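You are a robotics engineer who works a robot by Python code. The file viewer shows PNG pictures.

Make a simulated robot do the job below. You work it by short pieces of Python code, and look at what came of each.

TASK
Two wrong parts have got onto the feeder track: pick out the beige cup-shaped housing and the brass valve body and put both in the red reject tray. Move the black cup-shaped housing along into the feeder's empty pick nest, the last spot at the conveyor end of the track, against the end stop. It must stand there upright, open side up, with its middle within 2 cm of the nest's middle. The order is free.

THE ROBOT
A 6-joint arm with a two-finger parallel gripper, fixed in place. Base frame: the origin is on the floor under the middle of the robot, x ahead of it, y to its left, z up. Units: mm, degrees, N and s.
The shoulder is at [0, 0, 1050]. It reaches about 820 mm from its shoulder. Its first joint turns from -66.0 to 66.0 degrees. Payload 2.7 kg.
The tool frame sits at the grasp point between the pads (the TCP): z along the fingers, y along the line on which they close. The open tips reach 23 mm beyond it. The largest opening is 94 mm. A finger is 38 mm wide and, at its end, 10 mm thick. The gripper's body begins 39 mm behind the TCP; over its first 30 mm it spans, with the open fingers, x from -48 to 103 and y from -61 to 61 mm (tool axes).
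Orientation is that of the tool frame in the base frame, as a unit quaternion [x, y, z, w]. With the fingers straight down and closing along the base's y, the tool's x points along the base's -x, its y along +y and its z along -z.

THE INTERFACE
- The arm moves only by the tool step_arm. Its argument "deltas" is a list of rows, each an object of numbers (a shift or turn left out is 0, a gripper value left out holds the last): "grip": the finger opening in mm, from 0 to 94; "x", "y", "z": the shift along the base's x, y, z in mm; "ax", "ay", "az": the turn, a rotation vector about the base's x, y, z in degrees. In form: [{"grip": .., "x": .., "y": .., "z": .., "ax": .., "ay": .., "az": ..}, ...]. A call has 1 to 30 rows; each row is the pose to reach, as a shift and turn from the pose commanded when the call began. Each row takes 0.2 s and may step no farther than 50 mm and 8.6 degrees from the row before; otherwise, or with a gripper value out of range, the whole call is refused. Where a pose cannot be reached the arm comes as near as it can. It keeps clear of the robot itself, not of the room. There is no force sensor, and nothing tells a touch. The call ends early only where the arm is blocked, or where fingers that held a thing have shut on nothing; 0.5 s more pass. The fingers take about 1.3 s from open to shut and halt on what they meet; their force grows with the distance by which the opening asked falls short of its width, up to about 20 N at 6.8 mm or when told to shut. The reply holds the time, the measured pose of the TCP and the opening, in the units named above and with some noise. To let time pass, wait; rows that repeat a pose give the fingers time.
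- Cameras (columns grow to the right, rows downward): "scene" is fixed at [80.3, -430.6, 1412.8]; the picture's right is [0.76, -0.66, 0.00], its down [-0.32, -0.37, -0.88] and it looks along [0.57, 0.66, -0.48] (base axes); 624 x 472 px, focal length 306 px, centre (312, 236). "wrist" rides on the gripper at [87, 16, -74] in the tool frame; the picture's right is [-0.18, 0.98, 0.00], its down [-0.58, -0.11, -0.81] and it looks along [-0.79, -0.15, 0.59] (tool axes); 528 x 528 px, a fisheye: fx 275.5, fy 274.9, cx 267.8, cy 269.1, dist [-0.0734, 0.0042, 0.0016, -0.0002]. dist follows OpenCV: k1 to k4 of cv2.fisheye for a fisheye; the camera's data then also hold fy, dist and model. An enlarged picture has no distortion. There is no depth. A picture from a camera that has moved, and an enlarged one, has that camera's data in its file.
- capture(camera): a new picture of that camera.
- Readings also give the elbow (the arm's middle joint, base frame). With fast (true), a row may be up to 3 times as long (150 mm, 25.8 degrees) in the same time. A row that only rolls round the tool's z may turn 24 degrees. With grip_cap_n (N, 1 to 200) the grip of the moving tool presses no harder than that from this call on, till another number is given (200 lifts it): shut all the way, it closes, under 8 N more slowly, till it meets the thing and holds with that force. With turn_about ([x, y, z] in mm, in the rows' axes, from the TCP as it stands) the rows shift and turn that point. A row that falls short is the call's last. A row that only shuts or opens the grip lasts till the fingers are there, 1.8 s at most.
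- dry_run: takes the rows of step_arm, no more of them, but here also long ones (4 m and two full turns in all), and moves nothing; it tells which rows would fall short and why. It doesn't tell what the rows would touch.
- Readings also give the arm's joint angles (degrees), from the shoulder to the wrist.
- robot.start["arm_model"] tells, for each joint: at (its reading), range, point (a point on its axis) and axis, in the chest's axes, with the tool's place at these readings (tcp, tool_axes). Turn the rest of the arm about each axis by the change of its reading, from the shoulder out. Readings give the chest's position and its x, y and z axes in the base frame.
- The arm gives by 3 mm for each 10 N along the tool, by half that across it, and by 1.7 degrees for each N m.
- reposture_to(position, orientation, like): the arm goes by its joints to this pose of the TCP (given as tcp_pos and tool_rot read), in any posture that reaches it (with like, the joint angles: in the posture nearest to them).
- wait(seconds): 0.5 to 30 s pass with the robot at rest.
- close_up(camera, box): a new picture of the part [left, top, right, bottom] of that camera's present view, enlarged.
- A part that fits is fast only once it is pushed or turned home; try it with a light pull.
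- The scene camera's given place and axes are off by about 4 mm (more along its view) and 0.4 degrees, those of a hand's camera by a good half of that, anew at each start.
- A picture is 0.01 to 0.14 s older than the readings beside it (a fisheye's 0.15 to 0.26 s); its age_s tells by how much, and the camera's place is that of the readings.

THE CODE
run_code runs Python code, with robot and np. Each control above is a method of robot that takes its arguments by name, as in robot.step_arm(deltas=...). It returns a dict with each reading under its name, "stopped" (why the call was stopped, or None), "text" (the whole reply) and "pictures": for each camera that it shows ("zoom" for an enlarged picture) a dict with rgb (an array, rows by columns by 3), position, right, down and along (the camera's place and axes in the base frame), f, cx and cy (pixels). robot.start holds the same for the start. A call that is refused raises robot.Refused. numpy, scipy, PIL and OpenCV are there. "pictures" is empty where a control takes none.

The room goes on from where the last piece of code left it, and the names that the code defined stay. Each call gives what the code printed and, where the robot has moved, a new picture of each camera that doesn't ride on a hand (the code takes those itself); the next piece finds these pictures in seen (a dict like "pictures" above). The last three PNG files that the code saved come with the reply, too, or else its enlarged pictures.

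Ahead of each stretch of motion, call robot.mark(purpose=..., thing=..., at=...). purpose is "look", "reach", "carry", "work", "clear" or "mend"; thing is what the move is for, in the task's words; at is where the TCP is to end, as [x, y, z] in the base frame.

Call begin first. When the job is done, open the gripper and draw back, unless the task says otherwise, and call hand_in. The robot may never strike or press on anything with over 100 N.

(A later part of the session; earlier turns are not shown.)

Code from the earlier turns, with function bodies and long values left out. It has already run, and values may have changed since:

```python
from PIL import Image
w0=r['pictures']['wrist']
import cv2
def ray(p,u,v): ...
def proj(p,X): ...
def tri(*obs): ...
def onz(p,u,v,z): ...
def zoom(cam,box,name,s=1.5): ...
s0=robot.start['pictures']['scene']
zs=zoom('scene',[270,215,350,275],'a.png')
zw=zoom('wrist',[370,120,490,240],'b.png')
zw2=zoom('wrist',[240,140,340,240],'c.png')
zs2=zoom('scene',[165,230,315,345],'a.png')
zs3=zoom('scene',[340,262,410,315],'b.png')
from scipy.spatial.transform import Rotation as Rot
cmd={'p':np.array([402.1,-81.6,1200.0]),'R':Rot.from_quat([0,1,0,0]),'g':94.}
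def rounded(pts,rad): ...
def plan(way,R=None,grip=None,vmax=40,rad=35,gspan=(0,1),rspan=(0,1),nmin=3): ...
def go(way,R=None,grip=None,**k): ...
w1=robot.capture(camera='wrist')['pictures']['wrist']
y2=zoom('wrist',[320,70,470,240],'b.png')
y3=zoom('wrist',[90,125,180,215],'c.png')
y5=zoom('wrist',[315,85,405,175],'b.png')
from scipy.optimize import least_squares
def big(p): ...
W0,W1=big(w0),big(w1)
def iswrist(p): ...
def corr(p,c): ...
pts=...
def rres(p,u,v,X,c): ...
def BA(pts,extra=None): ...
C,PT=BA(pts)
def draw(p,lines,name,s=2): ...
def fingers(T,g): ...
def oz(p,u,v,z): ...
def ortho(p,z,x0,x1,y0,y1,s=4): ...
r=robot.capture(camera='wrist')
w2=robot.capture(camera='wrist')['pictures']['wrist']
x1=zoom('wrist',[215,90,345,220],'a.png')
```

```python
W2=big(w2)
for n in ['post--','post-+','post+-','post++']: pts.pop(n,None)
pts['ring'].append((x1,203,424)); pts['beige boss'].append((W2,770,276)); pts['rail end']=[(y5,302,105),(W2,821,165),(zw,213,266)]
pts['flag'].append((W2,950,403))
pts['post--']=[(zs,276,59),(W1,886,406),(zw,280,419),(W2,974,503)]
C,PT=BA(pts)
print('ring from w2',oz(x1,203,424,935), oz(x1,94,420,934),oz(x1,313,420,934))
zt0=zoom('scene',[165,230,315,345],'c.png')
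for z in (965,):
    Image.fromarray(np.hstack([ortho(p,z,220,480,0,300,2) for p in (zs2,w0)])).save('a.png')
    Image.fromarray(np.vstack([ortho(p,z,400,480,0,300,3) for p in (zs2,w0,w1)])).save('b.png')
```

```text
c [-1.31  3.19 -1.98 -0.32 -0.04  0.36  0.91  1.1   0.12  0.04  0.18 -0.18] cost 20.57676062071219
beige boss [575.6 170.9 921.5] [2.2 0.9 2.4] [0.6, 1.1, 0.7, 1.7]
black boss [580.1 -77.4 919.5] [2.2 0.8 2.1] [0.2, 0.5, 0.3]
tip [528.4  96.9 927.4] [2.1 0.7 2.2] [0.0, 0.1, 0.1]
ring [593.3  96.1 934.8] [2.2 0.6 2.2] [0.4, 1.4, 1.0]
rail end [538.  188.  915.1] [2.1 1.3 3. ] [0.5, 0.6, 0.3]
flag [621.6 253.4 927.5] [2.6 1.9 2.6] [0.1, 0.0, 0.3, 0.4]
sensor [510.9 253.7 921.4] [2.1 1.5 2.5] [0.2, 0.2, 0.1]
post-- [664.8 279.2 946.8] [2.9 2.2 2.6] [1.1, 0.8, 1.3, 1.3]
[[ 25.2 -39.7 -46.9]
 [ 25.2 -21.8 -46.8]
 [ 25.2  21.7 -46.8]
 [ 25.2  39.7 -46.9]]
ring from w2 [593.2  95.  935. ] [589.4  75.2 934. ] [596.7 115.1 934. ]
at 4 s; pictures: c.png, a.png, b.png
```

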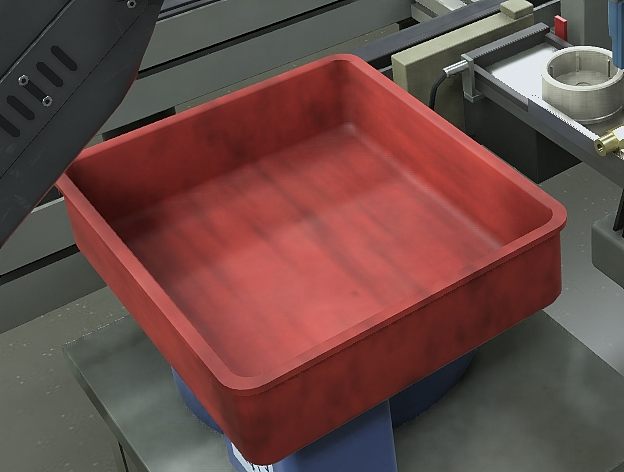

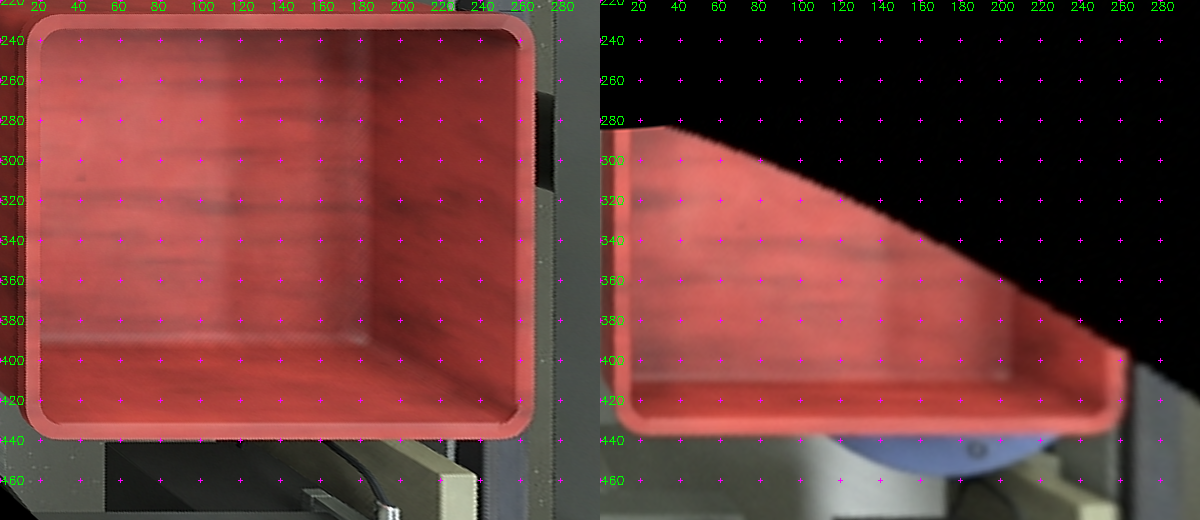

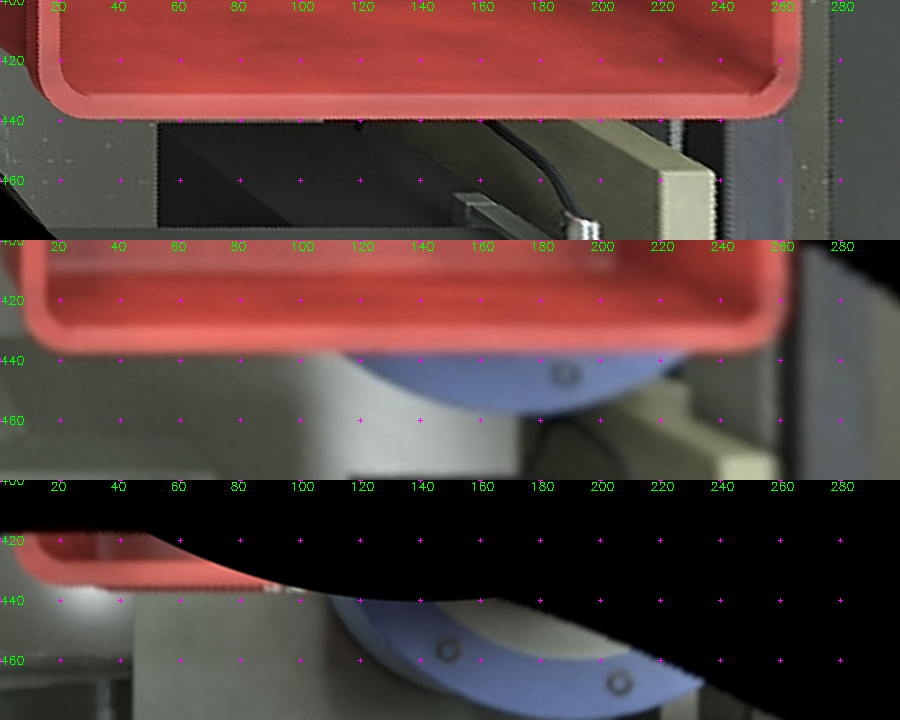

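```python
robot.mark(purpose='reach',thing='brass valve body',at=[589,95.5,945])
rows=plan([[589,95.5,945]],nmin=4)
rows.append(dict(rows[-1])); rows.append(dict(rows[-1],grip=0.))
r=robot.step_arm(deltas=rows);cmd['p']=np.array([589,95.5,945.]);print(r['text'])
w3=robot.capture(camera='wrist')['pictures']['wrist']
Image.fromarray(w3['rgb']).resize((1056,1056),Image.LANCZOS).save('w3.png')
_=zoom('scene',[285,215,365,275],'a.png')
```

```text
time_s: 6.2
tcp_pos: [587.8, 95.3, 945.2]
tool_rot: [-0.001, 1.0, -0.001, 0.0]
finger_gap: 39.9
joint angles: [-13.8, 57.0, 0.0, 53.1, 0.0, 69.9, 13.9]
elbow: [273.8, 70.4, 1201.4]
joints allow a turn about the tool's z of: [150.0, -180.0]
chest position: [0.4, 0.3, 1050.7]
chest axes: [[1.0, 0.0, 0.0], [0.0, 1.0, 0.0], [0.0, 0.0, 1.0]]
at 6 s; pictures: scene, w3.png, a.png
```

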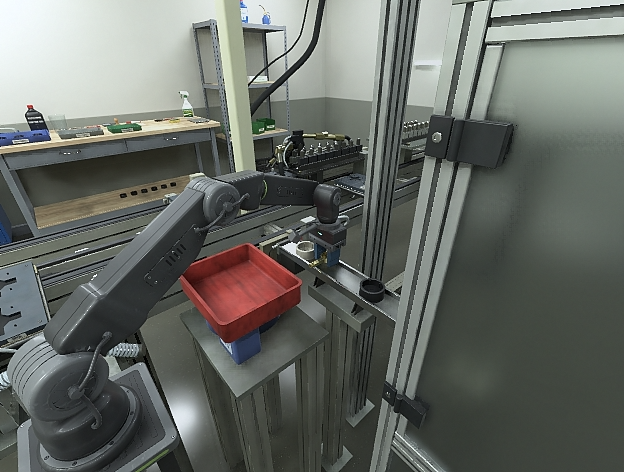

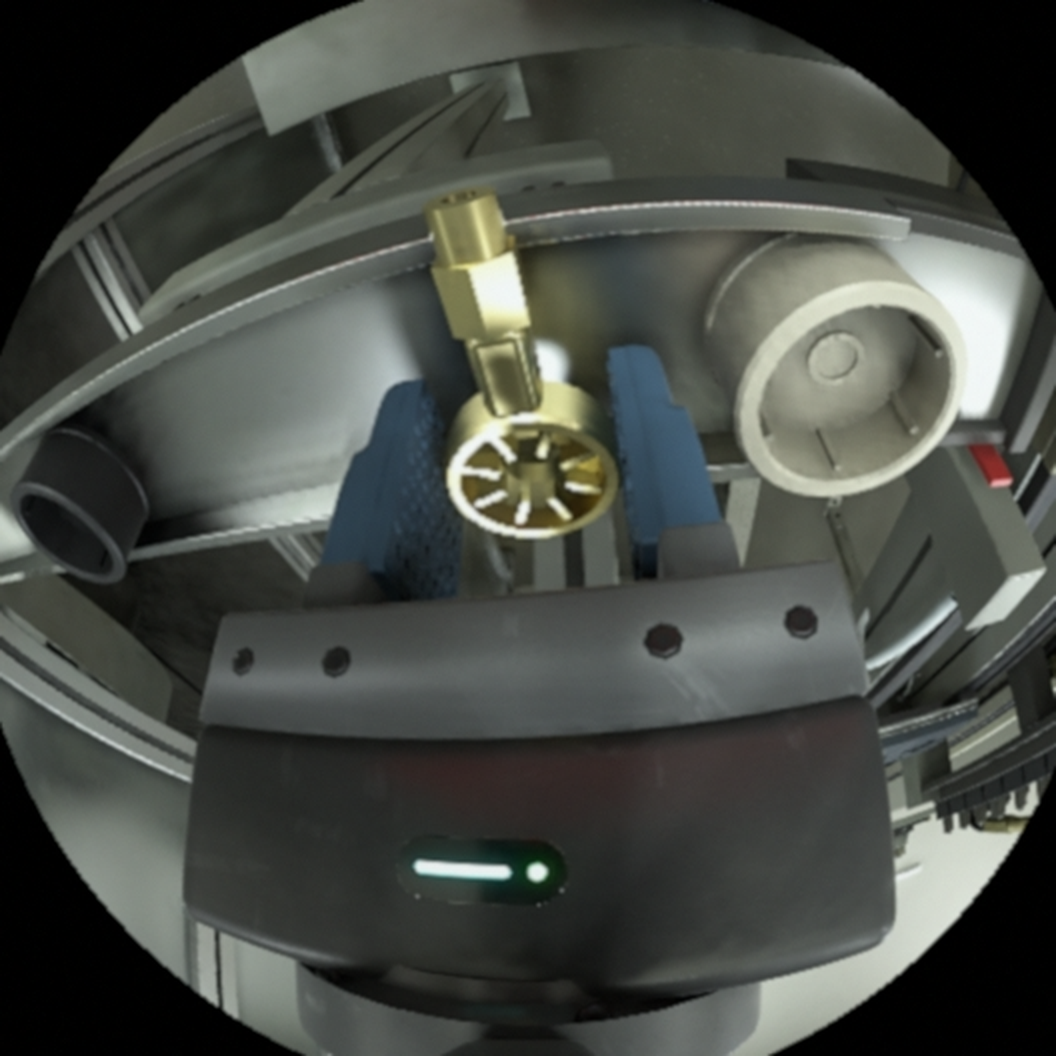

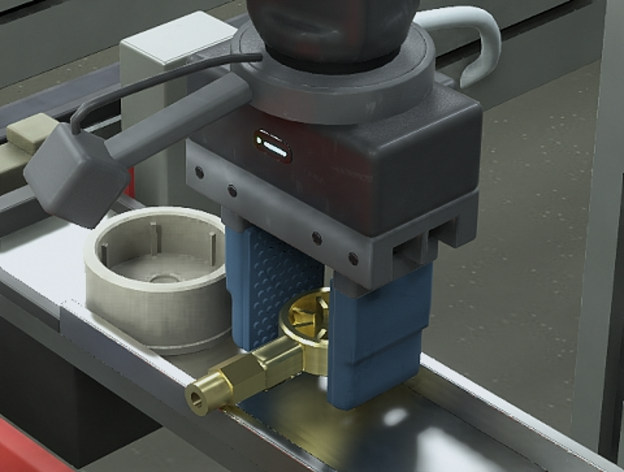

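```python
way=[[589,95.5,1035],[378,85,1035],[378,85,962]]
print(robot.dry_run(deltas=plan(way[:-1]+[[378,85,938]],rad=55))['text'])
robot.mark(purpose='carry',thing='brass valve body',at=[378,85,942])
r=go(way,rad=55,vmax=42)
w4=robot.capture(camera='wrist')['pictures']['wrist']
Image.fromarray(w4['rgb']).resize((1056,1056),Image.LANCZOS).save('w4.png')
zv=zoom('scene',[215,240,315,315],'a.png')
```

```text
every row is in reach
None 9.1 [376.9, 86.0, 963.5] [0.0, 1.0, -0.001, 0.0] 39.9
at 9 s; pictures: scene, w4.png, a.png
```

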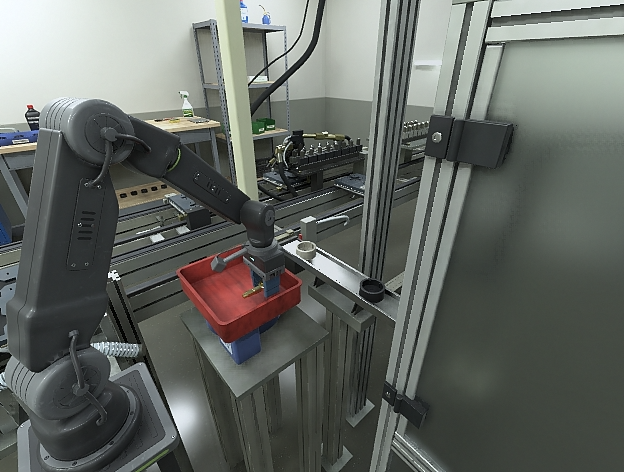

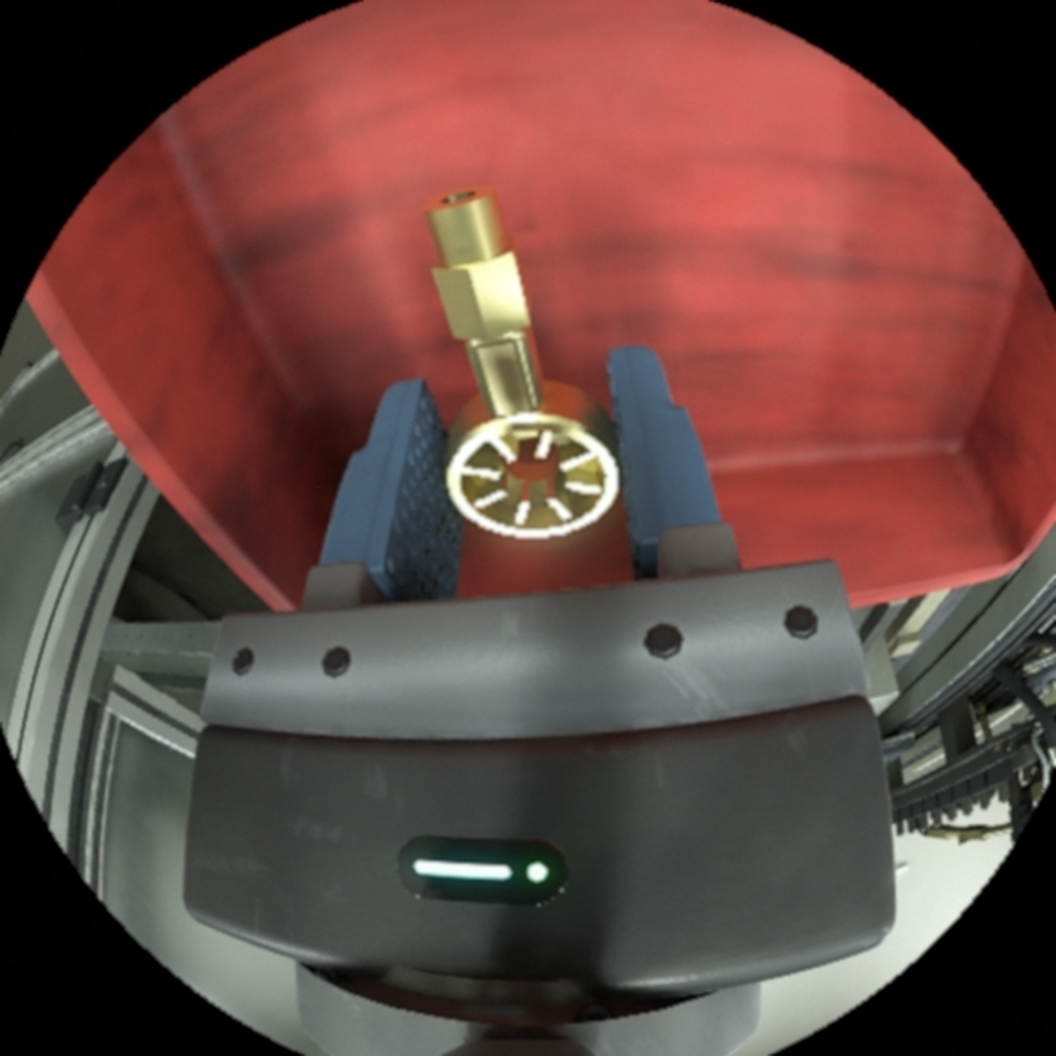

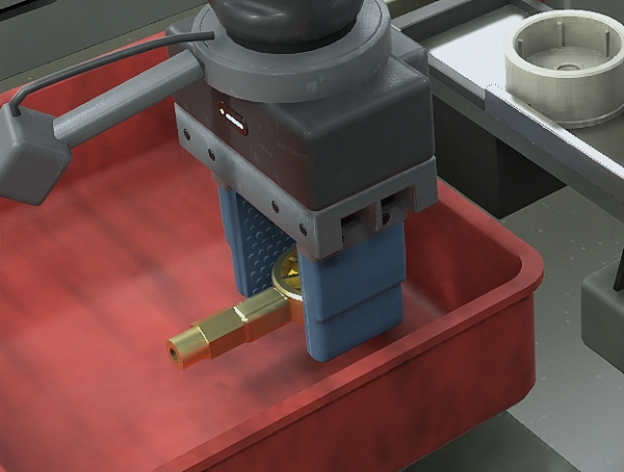

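```python
w4=robot.capture(camera='wrist')['pictures']['wrist'];W4=big(w4)
def orth0(p,z,x0,x1,y0,y1,s=1):
    X,Y=np.meshgrid(np.arange(x0,x1,1/s),np.arange(y0,y1,1/s),indexing='ij')
    uv=proj(corr(p,C),np.c_[X.ravel(),Y.ravel(),np.full(X.size,z)]).reshape(*X.shape,2).astype(np.float32)
    return cv2.remap(p['rgb'].astype(np.float32),uv[...,0],uv[...,1],cv2.INTER_LINEAR)
def hp(im):
    g=np.log(im[...,0]+5); return cv2.GaussianBlur(g,(0,0),1.2)-cv2.GaussianBlur(g,(0,0),6)
for z in range(906,932,2):
    a,b,c=[hp(orth0(p,z,320,400,125,225)).ravel() for p in (zs2,w4,w0)]
    print(z,round(np.corrcoef(a,b)[0,1],3))
print(tri((corr(zs2,C),351,127),(corr(W4,C),955,448)))
Image.fromarray(np.hstack([ortho(p,917,260,440,0,260,2) for p in (zs2,w4)])).save('a.png')
```

```text
906 0.678
908 0.721
910 0.773
912 0.819
914 0.858
916 0.861
918 0.839
920 0.79
922 0.665
924 0.456
926 0.29
928 0.198
930 0.177
(array([420.5, 238.4, 920. ]), [0.9, 0.9])
at 9 s; pictures: a.png
```

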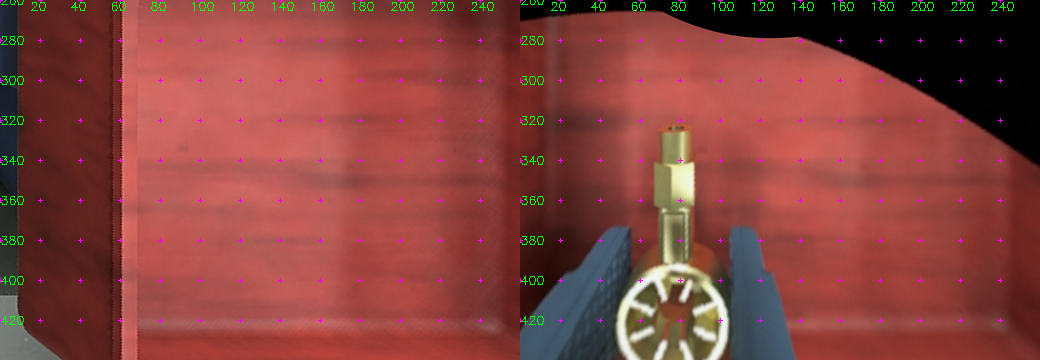

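```python
print(w4['position'])
def down_and_grip(p,g,n=3,**k):
    rows=plan([p],nmin=n)
    rows.append(dict(rows[-1],grip=float(g)))
    r=robot.step_arm(deltas=rows,**k);cmd['p']=np.array(p,float)
    print(r['stopped'],r['time_s'],r['tcp_pos'],r['tool_rot'],r['finger_gap']);return r
robot.mark(purpose='carry',thing='brass valve body',at=[378,85,941])
r=go([[378,85,941]])
robot.mark(purpose='clear',thing='brass valve body',at=[378,85,941])
r=robot.step_arm(deltas=[dict(grip=56)]);print(r['tcp_pos'],r['finger_gap'])
zv=zoom('scene',[215,240,315,315],'a.png')
robot.mark(purpose='reach',thing='beige cup-shaped housing',at=[575,170.5,942])
r=go([[378,85,1035],[575,170.5,1035],[575,170.5,985]],grip=78,rad=[50,45],vmax=45,gspan=(.05,1))
w5=robot.capture(camera='wrist')['pictures']['wrist']
Image.fromarray(w5['rgb']).resize((1056,1056),Image.LANCZOS).save('w5.png')
Image.fromarray(np.vstack([ortho(p,939,520,630,110,290,4) for p in (w3,w5)])).save('b.png')
```

```text
[ 290.9  100.7 1036.1]
None 10.1 [378.9, 85.4, 941.9] [0.0, 1.0, -0.001, 0.0] 39.9
[378.9, 85.4, 941.9] 55.7
None 13.9 [575.4, 170.2, 984.8] [0.001, 1.0, -0.001, -0.002] 77.5
at 14 s; pictures: scene, a.png, w5.png, b.png
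```

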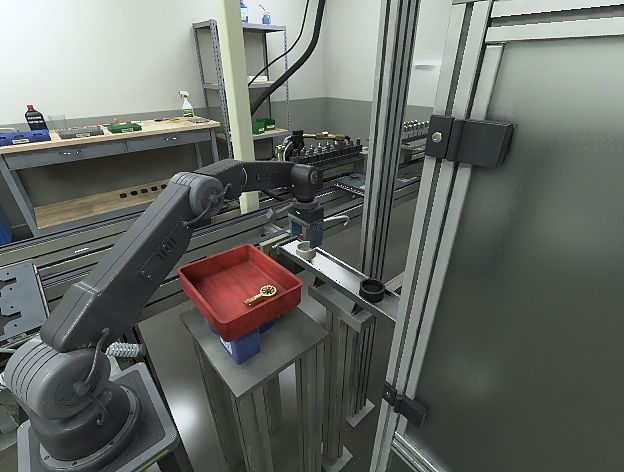

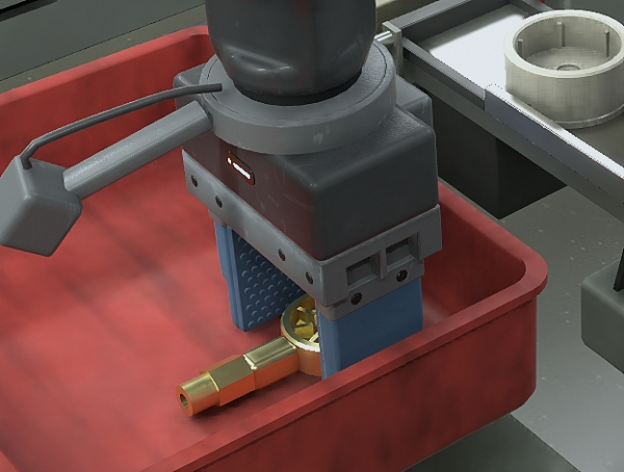

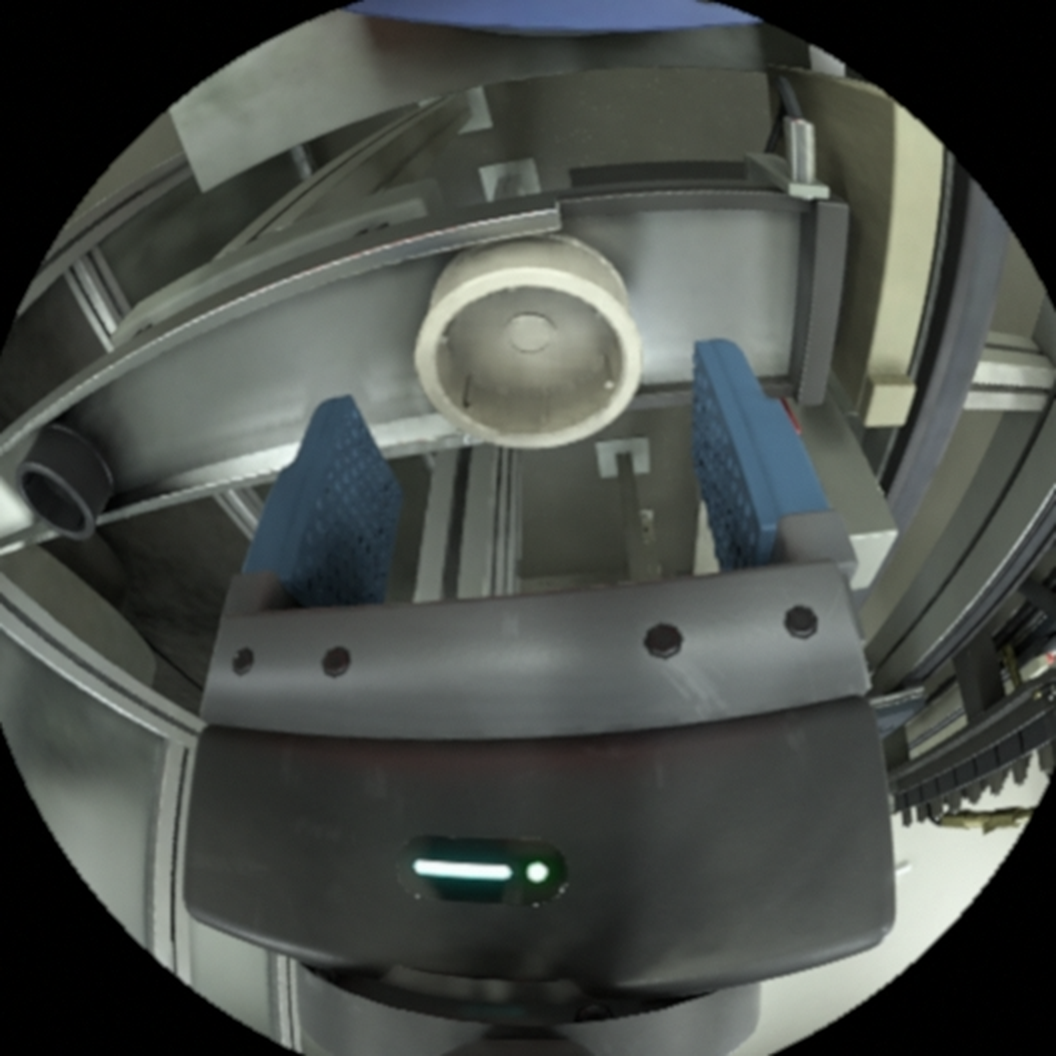

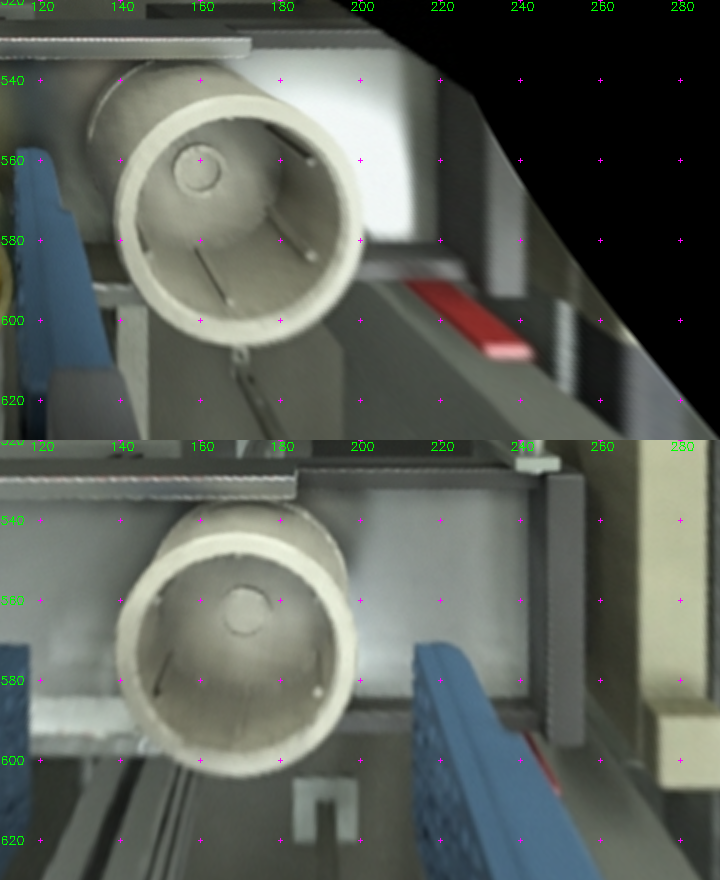

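```python
zt1=zoom('scene',[165,230,315,345],'a.png')
a=cv2.cvtColor(zs2['rgb'],cv2.COLOR_RGB2GRAY);b=cv2.cvtColor(zt1['rgb'],cv2.COLOR_RGB2GRAY)
ov=np.dstack([zs2['rgb'][...,0],zt1['rgb'][...,0],zt1['rgb'][...,0]])
Image.fromarray(ov).resize((1248,944),Image.LANCZOS).save('b.png')
zb=zoom('scene',[175,285,335,405],'c.png')
```

```text
at 14 s; pictures: a.png, b.png, c.png
```

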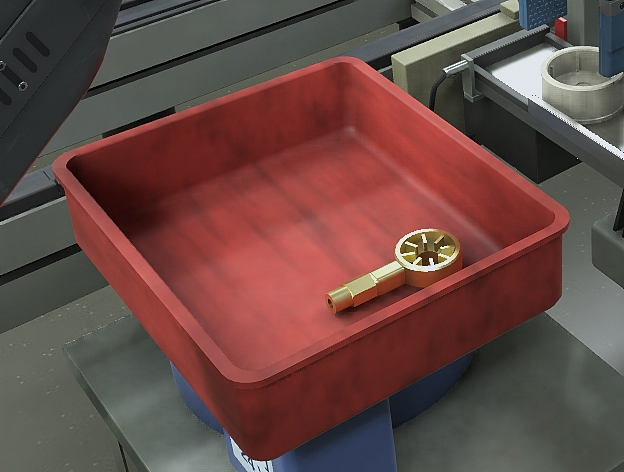

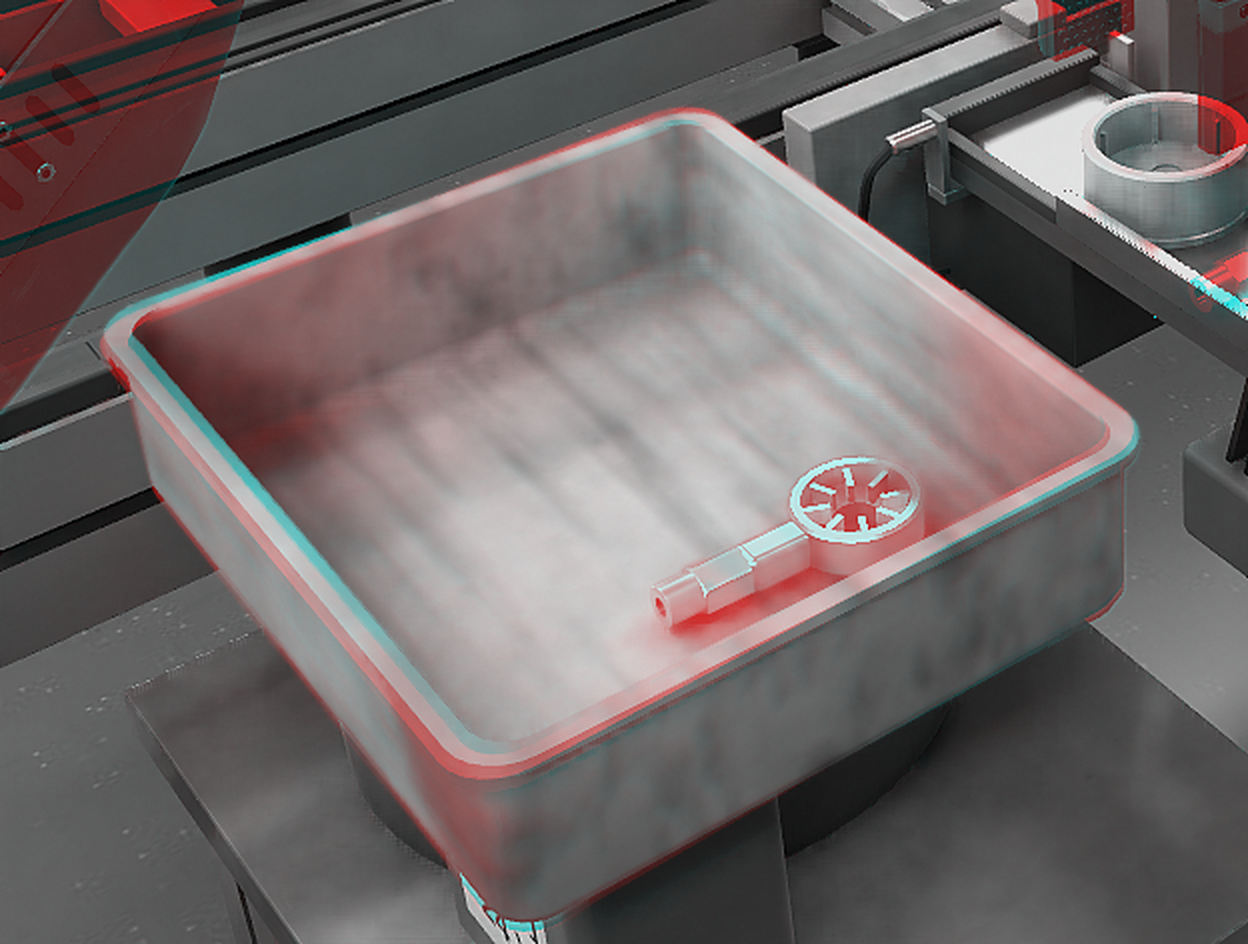

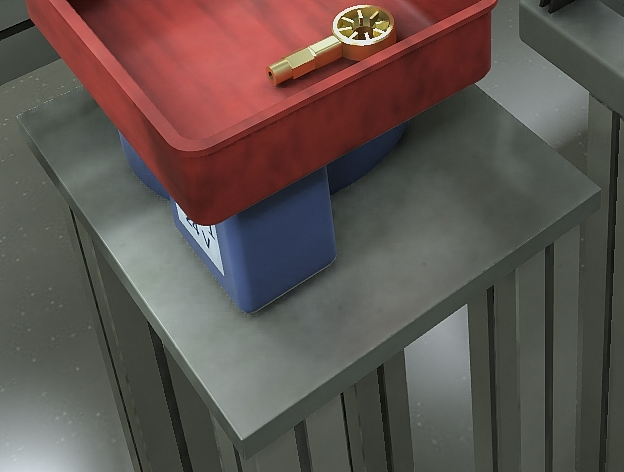

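```python
W5=big(w5);W3=big(w3)
def T(*o): return tri(*[(corr(p,C),u,v) for p,u,v in o])
print('table corner',T((zb,601,190),(W1,393,135),(W2,300,120),(W5,203,190),(W0,630,216)))
print('bolt',T((zw,355,126),(y2,219,149)), T((zw,355,126),(y2,81,147)))
# tray rim fit, before and after
def mask(p):
    im=p['rgb'].astype(float);return ((im[...,0]>1.45*im[...,1])&(im[...,0]>1.45*im[...,2])&(im[...,0]>30)).astype(np.uint8)
def outline(p):
    cs,_=cv2.findContours(mask(p),cv2.RETR_EXTERNAL,cv2.CHAIN_APPROX_NONE);return max(cs,key=len)[:,0,:].astype(float)
o0,o1=outline(zs2),outline(zt1)
for nm,d in [('left',(-1,0)),('top',(0,-1)),('right',(1,0)),('bottom',(0,1))]:
    print(nm,o0[np.argmax(o0@d)],o1[np.argmax(o1@d)])
Image.fromarray(np.hstack([ortho(p,800,200,540,0,380,1.5) for p in (s0,w0,w1)])).save('a.png')
Image.fromarray(w1['rgb'][:90,120:460]).resize((1360,360),Image.LANCZOS).save('b.png')
```

```text
table corner (array([501.6,  -9.6, 774.9]), [1.0, 2.0, 0.7, 1.4, 1.1])
bolt (array([469. , 235.9, 908.8]), [0.0, 0.0]) (array([444.5, 152.5, 996. ]), [16.3, 16.3])
left [ 50. 174.] [ 53. 164.]
top [340.  53.] [343.  56.]
right [566. 221.] [569. 221.]
bottom [255. 464.] [257. 460.]
at 14 s; pictures: a.png, b.png
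```

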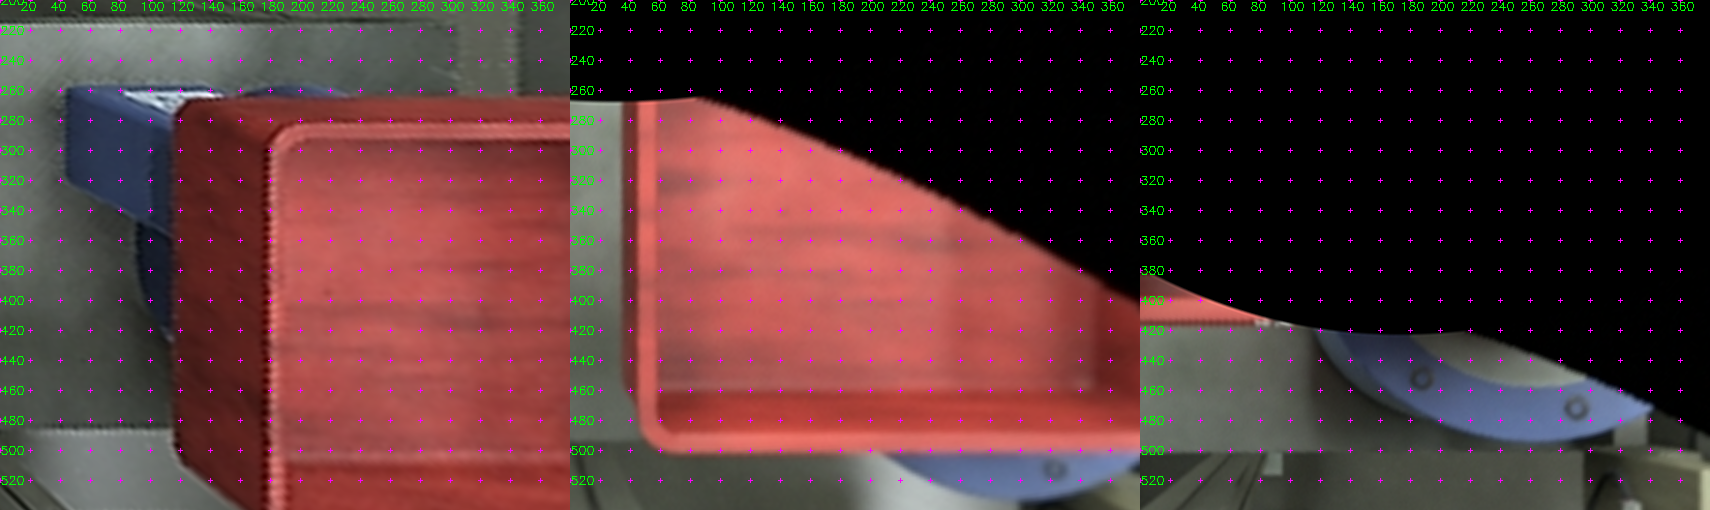

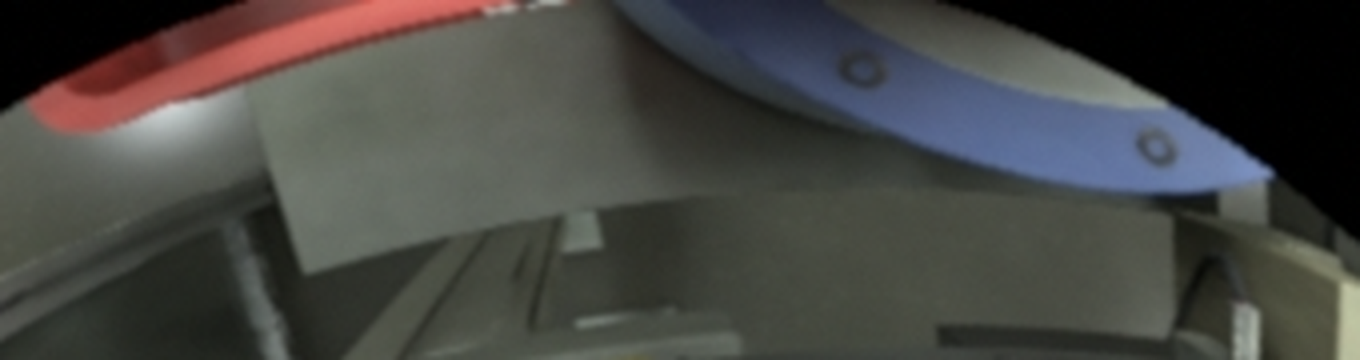

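```python
from scipy.ndimage import map_coordinates, gaussian_filter
q=corr(zs2,C)
# model points on tray edges
def seg(a,b,n=40): return np.linspace(a,b,n)
A=gaussian_filter(np.log(zs2['rgb'][...,0]+8.)-0.6*np.log(zs2['rgb'][...,1]+8.),1);B=gaussian_filter(np.log(zt1['rgb'][...,0]+8.)-0.6*np.log(zt1['rgb'][...,1]+8.),1)
edges={'rim -x':seg([228,30,971],[228,235,971]),'rim +x':seg([432,30,971],[432,235,971]),'rim -y':seg([250,10,971],[410,10,971]),'rim +y':seg([250,254,971],[410,254,971]),
'bot -y':seg([250,13,913],[410,13,913]),'bot -x':seg([230,30,913],[230,235,913]),'v right':seg([429,16,920],[430,15,962]),'v left':seg([231,248,920],[230,249,962])}
obs=[]
for n,E in edges.items():
    for part in np.array_split(E,3 if n[0]!='v' else 2):
        uv=proj(q,part);t=uv[-1]-uv[0];t/=np.linalg.norm(t);nn=np.array([-t[1],t[0]])
        ss=np.arange(-22,22,.1)
        pr=[np.gradient(np.array([map_coordinates(I,(uv+nn*s)[:,::-1].T,order=1).mean() for s in ss])) for I in (A,B)]
        cc=np.correlate(pr[1],pr[0][90:-90],'valid');d=(np.argmax(cc)-90)*.1
        obs.append((part.mean(0),nn,d));print(n,round(d,1),end='; ')
c0=np.array([330,132,913.])
def f(x): return [(proj(q,c0+x[:3]+Rot.from_rotvec(x[3:],degrees=True).apply(P-c0))[0]-proj(q,P)[0])@nn-d for P,nn,d in obs]
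s=least_squares(f,np.zeros(6),loss='soft_l1',f_scale=.3);print('\n6dof',s.x.round(2),np.round(s.fun,1))
s=least_squares(lambda x:f(np.array([x[0],x[1],0,0,0,x[2]])),np.zeros(3),loss='soft_l1',f_scale=.3);print('planar',s.x.round(2),np.round(s.fun,1))
```

```text
rim -x 5.8; rim -x 5.7; rim -x 5.0; rim +x -0.7; rim +x -1.1; rim +x -0.9; rim -y -2.2; rim -y 0.0; rim -y 2.2; rim +y -1.7; rim +y 0.0; rim +y 2.0; bot -y -2.3; bot -y 0.0; bot -y 1.8; bot -x 2.4; bot -x 2.3; bot -x 2.2; v right 1.0; v right 1.9; v left 1.1; v left 3.0; 
6dof [ 0.34  0.28 -0.26 -0.    1.63  0.01] [ 0.2 -0.1  0.2 -0.1  0.3  0.1 -0.   0.1 -0.2 -0.2  0.2  0.1  0.2 -0.
 -0.  -0.  -0.1 -0.2 -0.1 -0.2  0.4 -0.4]
planar [ 1.27  0.05 -0.25] [-3.8 -3.3 -2.2  2.   2.7  2.8  1.8 -0.1 -1.9  1.5 -0.  -1.8  1.9 -0.1
 -1.5 -0.5  0.1  0.6  0.4 -0.5  1.8 -0. ]
at 14 s; pictures: none, as the robot has not moved
```

```python
def still(n=4):
    ps=[robot.capture(camera='wrist')['pictures']['wrist'] for i in range(n)]
    q=dict(ps[-1])
    for k in ('position','right','down','along'): q[k]=np.mean([p[k] for p in ps],0)
    q['rgb']=np.mean([p['rgb'] for p in ps],0).astype(np.uint8)
    print([p['position'] for p in ps]);return q
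w5b=still()
Image.fromarray(np.vstack([ortho(w5b,z,520,630,110,290,4) for z in (939,921,909)])).save('a.png')
Image.fromarray(np.vstack([ortho(p,909,520,630,110,290,4) for p in (zs,w2,w3)])).save('b.png')
for z in (926,928,930,932): print(oz(zt1,427,248,z))
```

```text
[array([ 488.7,  185.9, 1058. ]), array([ 488.7,  185.9, 1058. ]), array([ 488.7,  185.9, 1058. ]), array([ 488.7,  185.9, 1058. ])]
[383.3  88.  926. ]
[382.   85.9 928. ]
[380.7  83.7 930. ]
[379.5  81.6 932. ]
at 14 s; pictures: a.png, b.png
```

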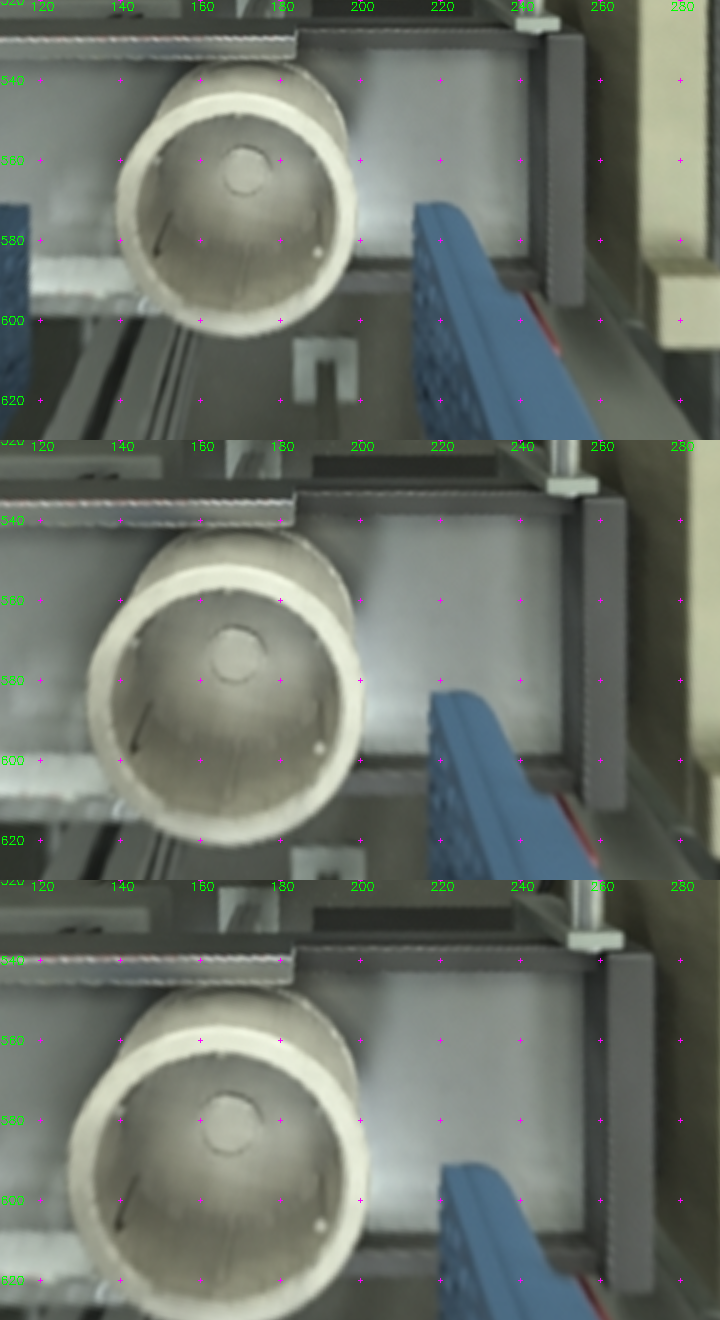

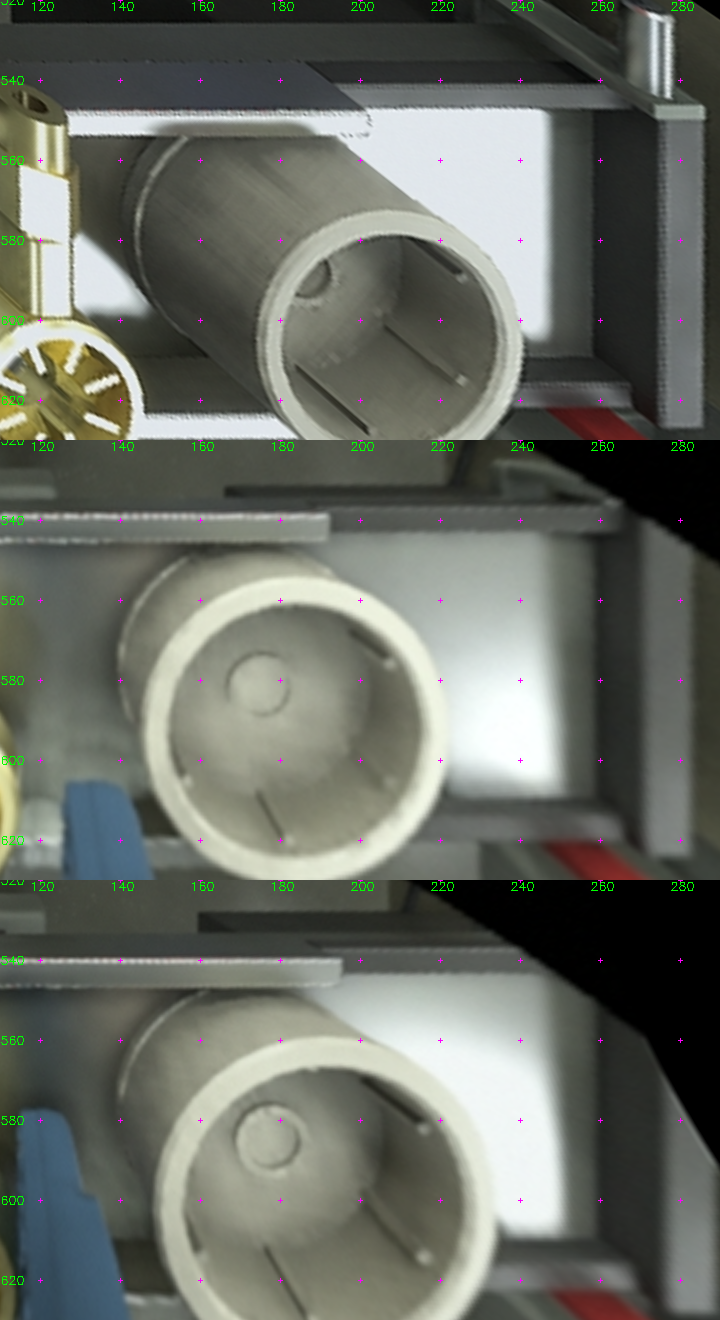

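```python
def grasp(p,n=4):
    rows=plan([p],nmin=n)
    rows.append(dict(rows[-1],grip=0.))
    r=robot.step_arm(deltas=rows);cmd['p']=np.array(p,float)
    print(r['stopped'],r['time_s'],r['tcp_pos'],r['tool_rot'],r['finger_gap']);return r
robot.mark(purpose='reach',thing='beige cup-shaped housing',at=[575,169.7,942])
r=grasp([575,169.7,942])
w6=robot.capture(camera='wrist')['pictures']['wrist']
Image.fromarray(w6['rgb']).resize((1056,1056),Image.LANCZOS).save('w6.png')
Image.fromarray(np.vstack([ortho(w6,z,520,630,110,290,4) for z in (939,921,909)])).save('b.png')
_=zoom('scene',[270,215,350,275],'a.png')
```

```text
None 16.3 [575.0, 169.3, 942.7] [0.0, 1.0, -0.001, -0.001] 60.7
at 16 s; pictures: scene, w6.png, b.png, a.png
```

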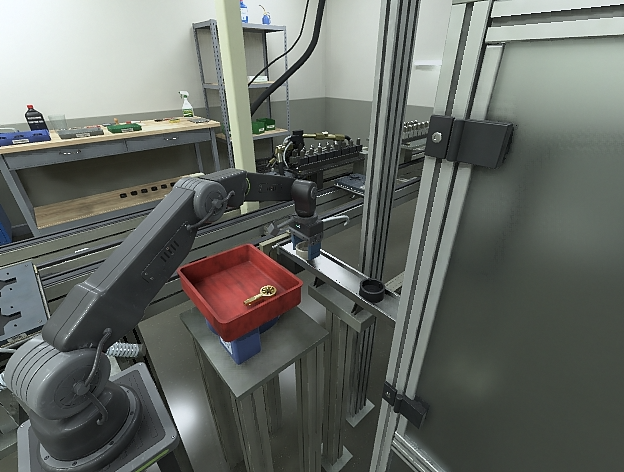

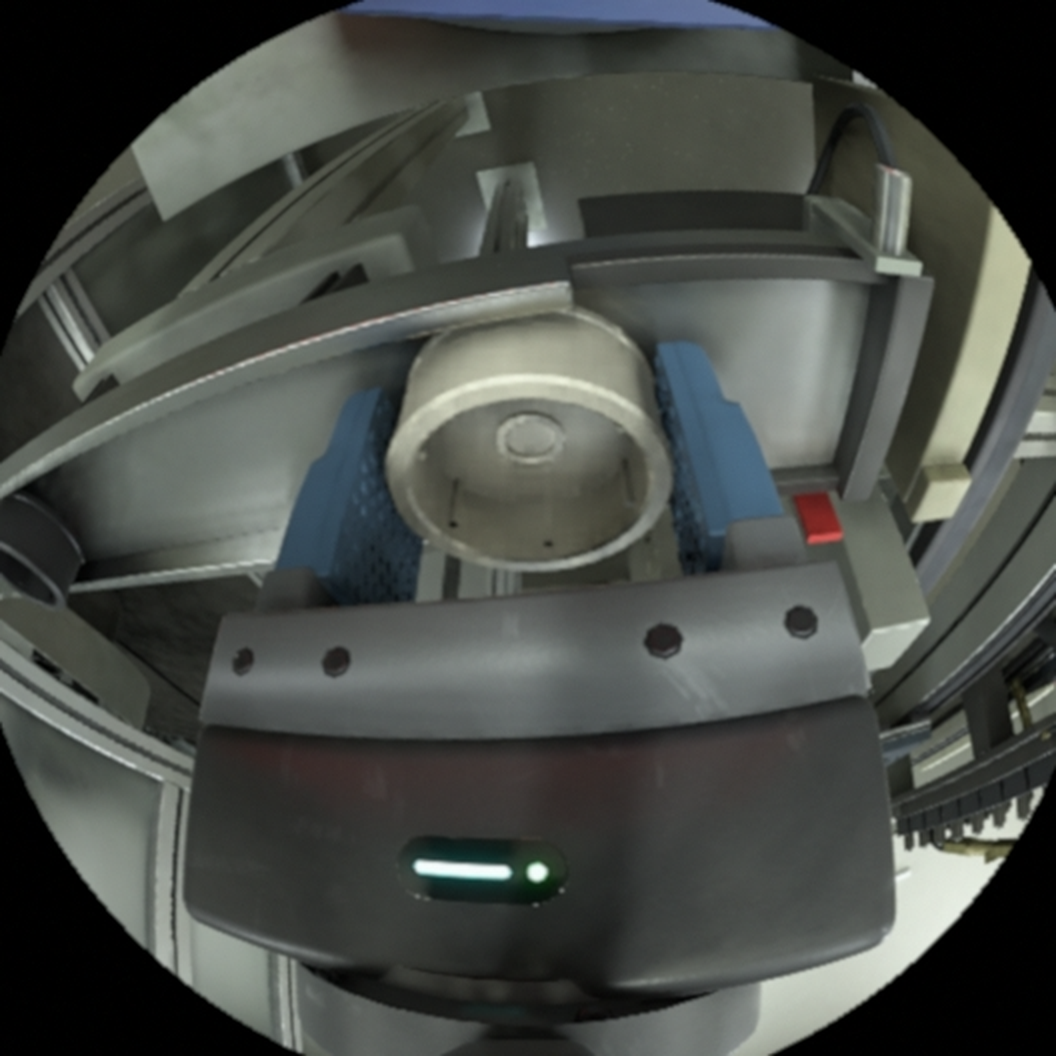

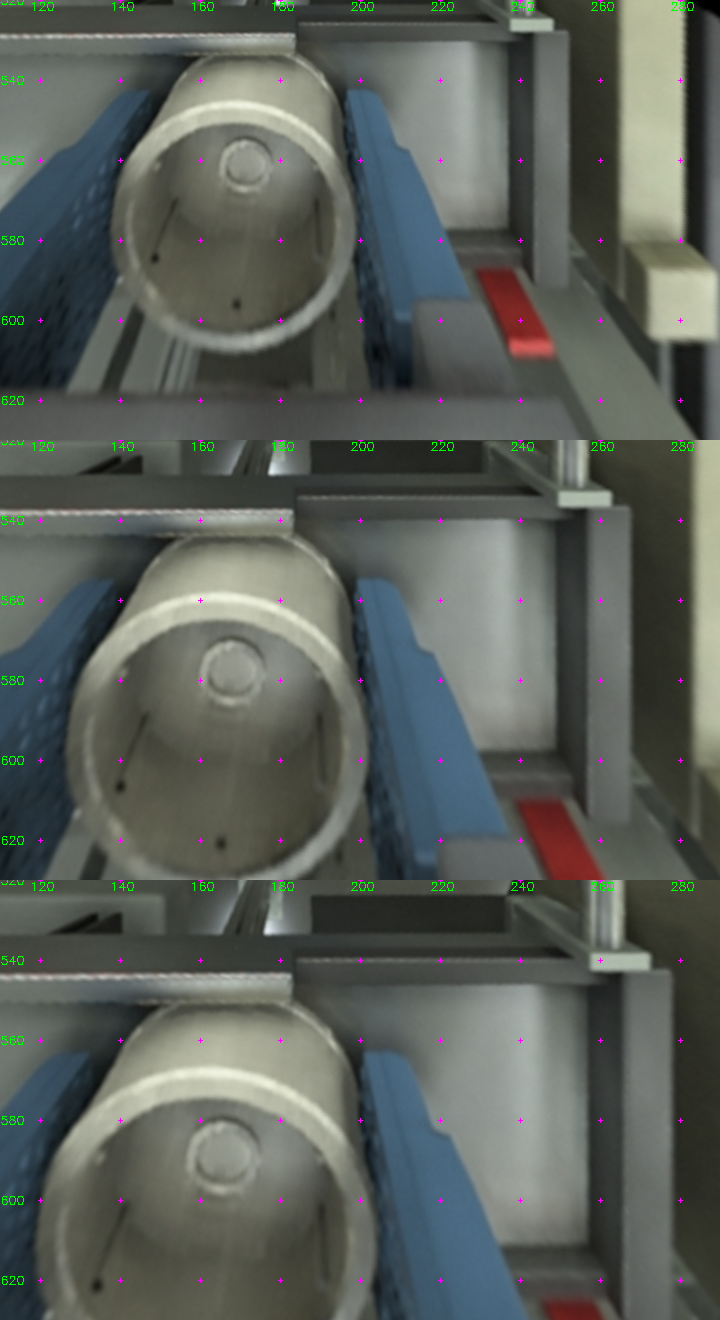

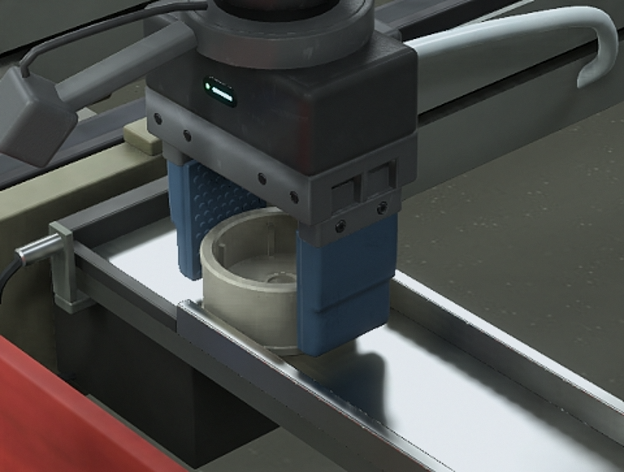

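```python
way=[[575,169.7,1035],[358,170,1035],[358,170,949.5]]
print(robot.dry_run(deltas=plan(way,rad=50))['text'])
robot.mark(purpose='carry',thing='beige cup-shaped housing',at=way[-1])
r=go(way,rad=50,vmax=36)
w7=robot.capture(camera='wrist')['pictures']['wrist']
Image.fromarray(w7['rgb']).resize((1056,1056),Image.LANCZOS).save('w7.png')
_=zoom('scene',[205,230,305,305],'a.png')
Image.fromarray(np.hstack([ortho(p,939,520,630,-130,-30,4) for p in (zs3,zw2,y3,w2)])).save('b.png')
```

```text
every row is in reach
None 19.9 [357.3, 170.3, 948.7] [0.0, 1.0, -0.001, -0.001] 60.7
at 20 s; pictures: scene, w7.png, a.png, b.png
```

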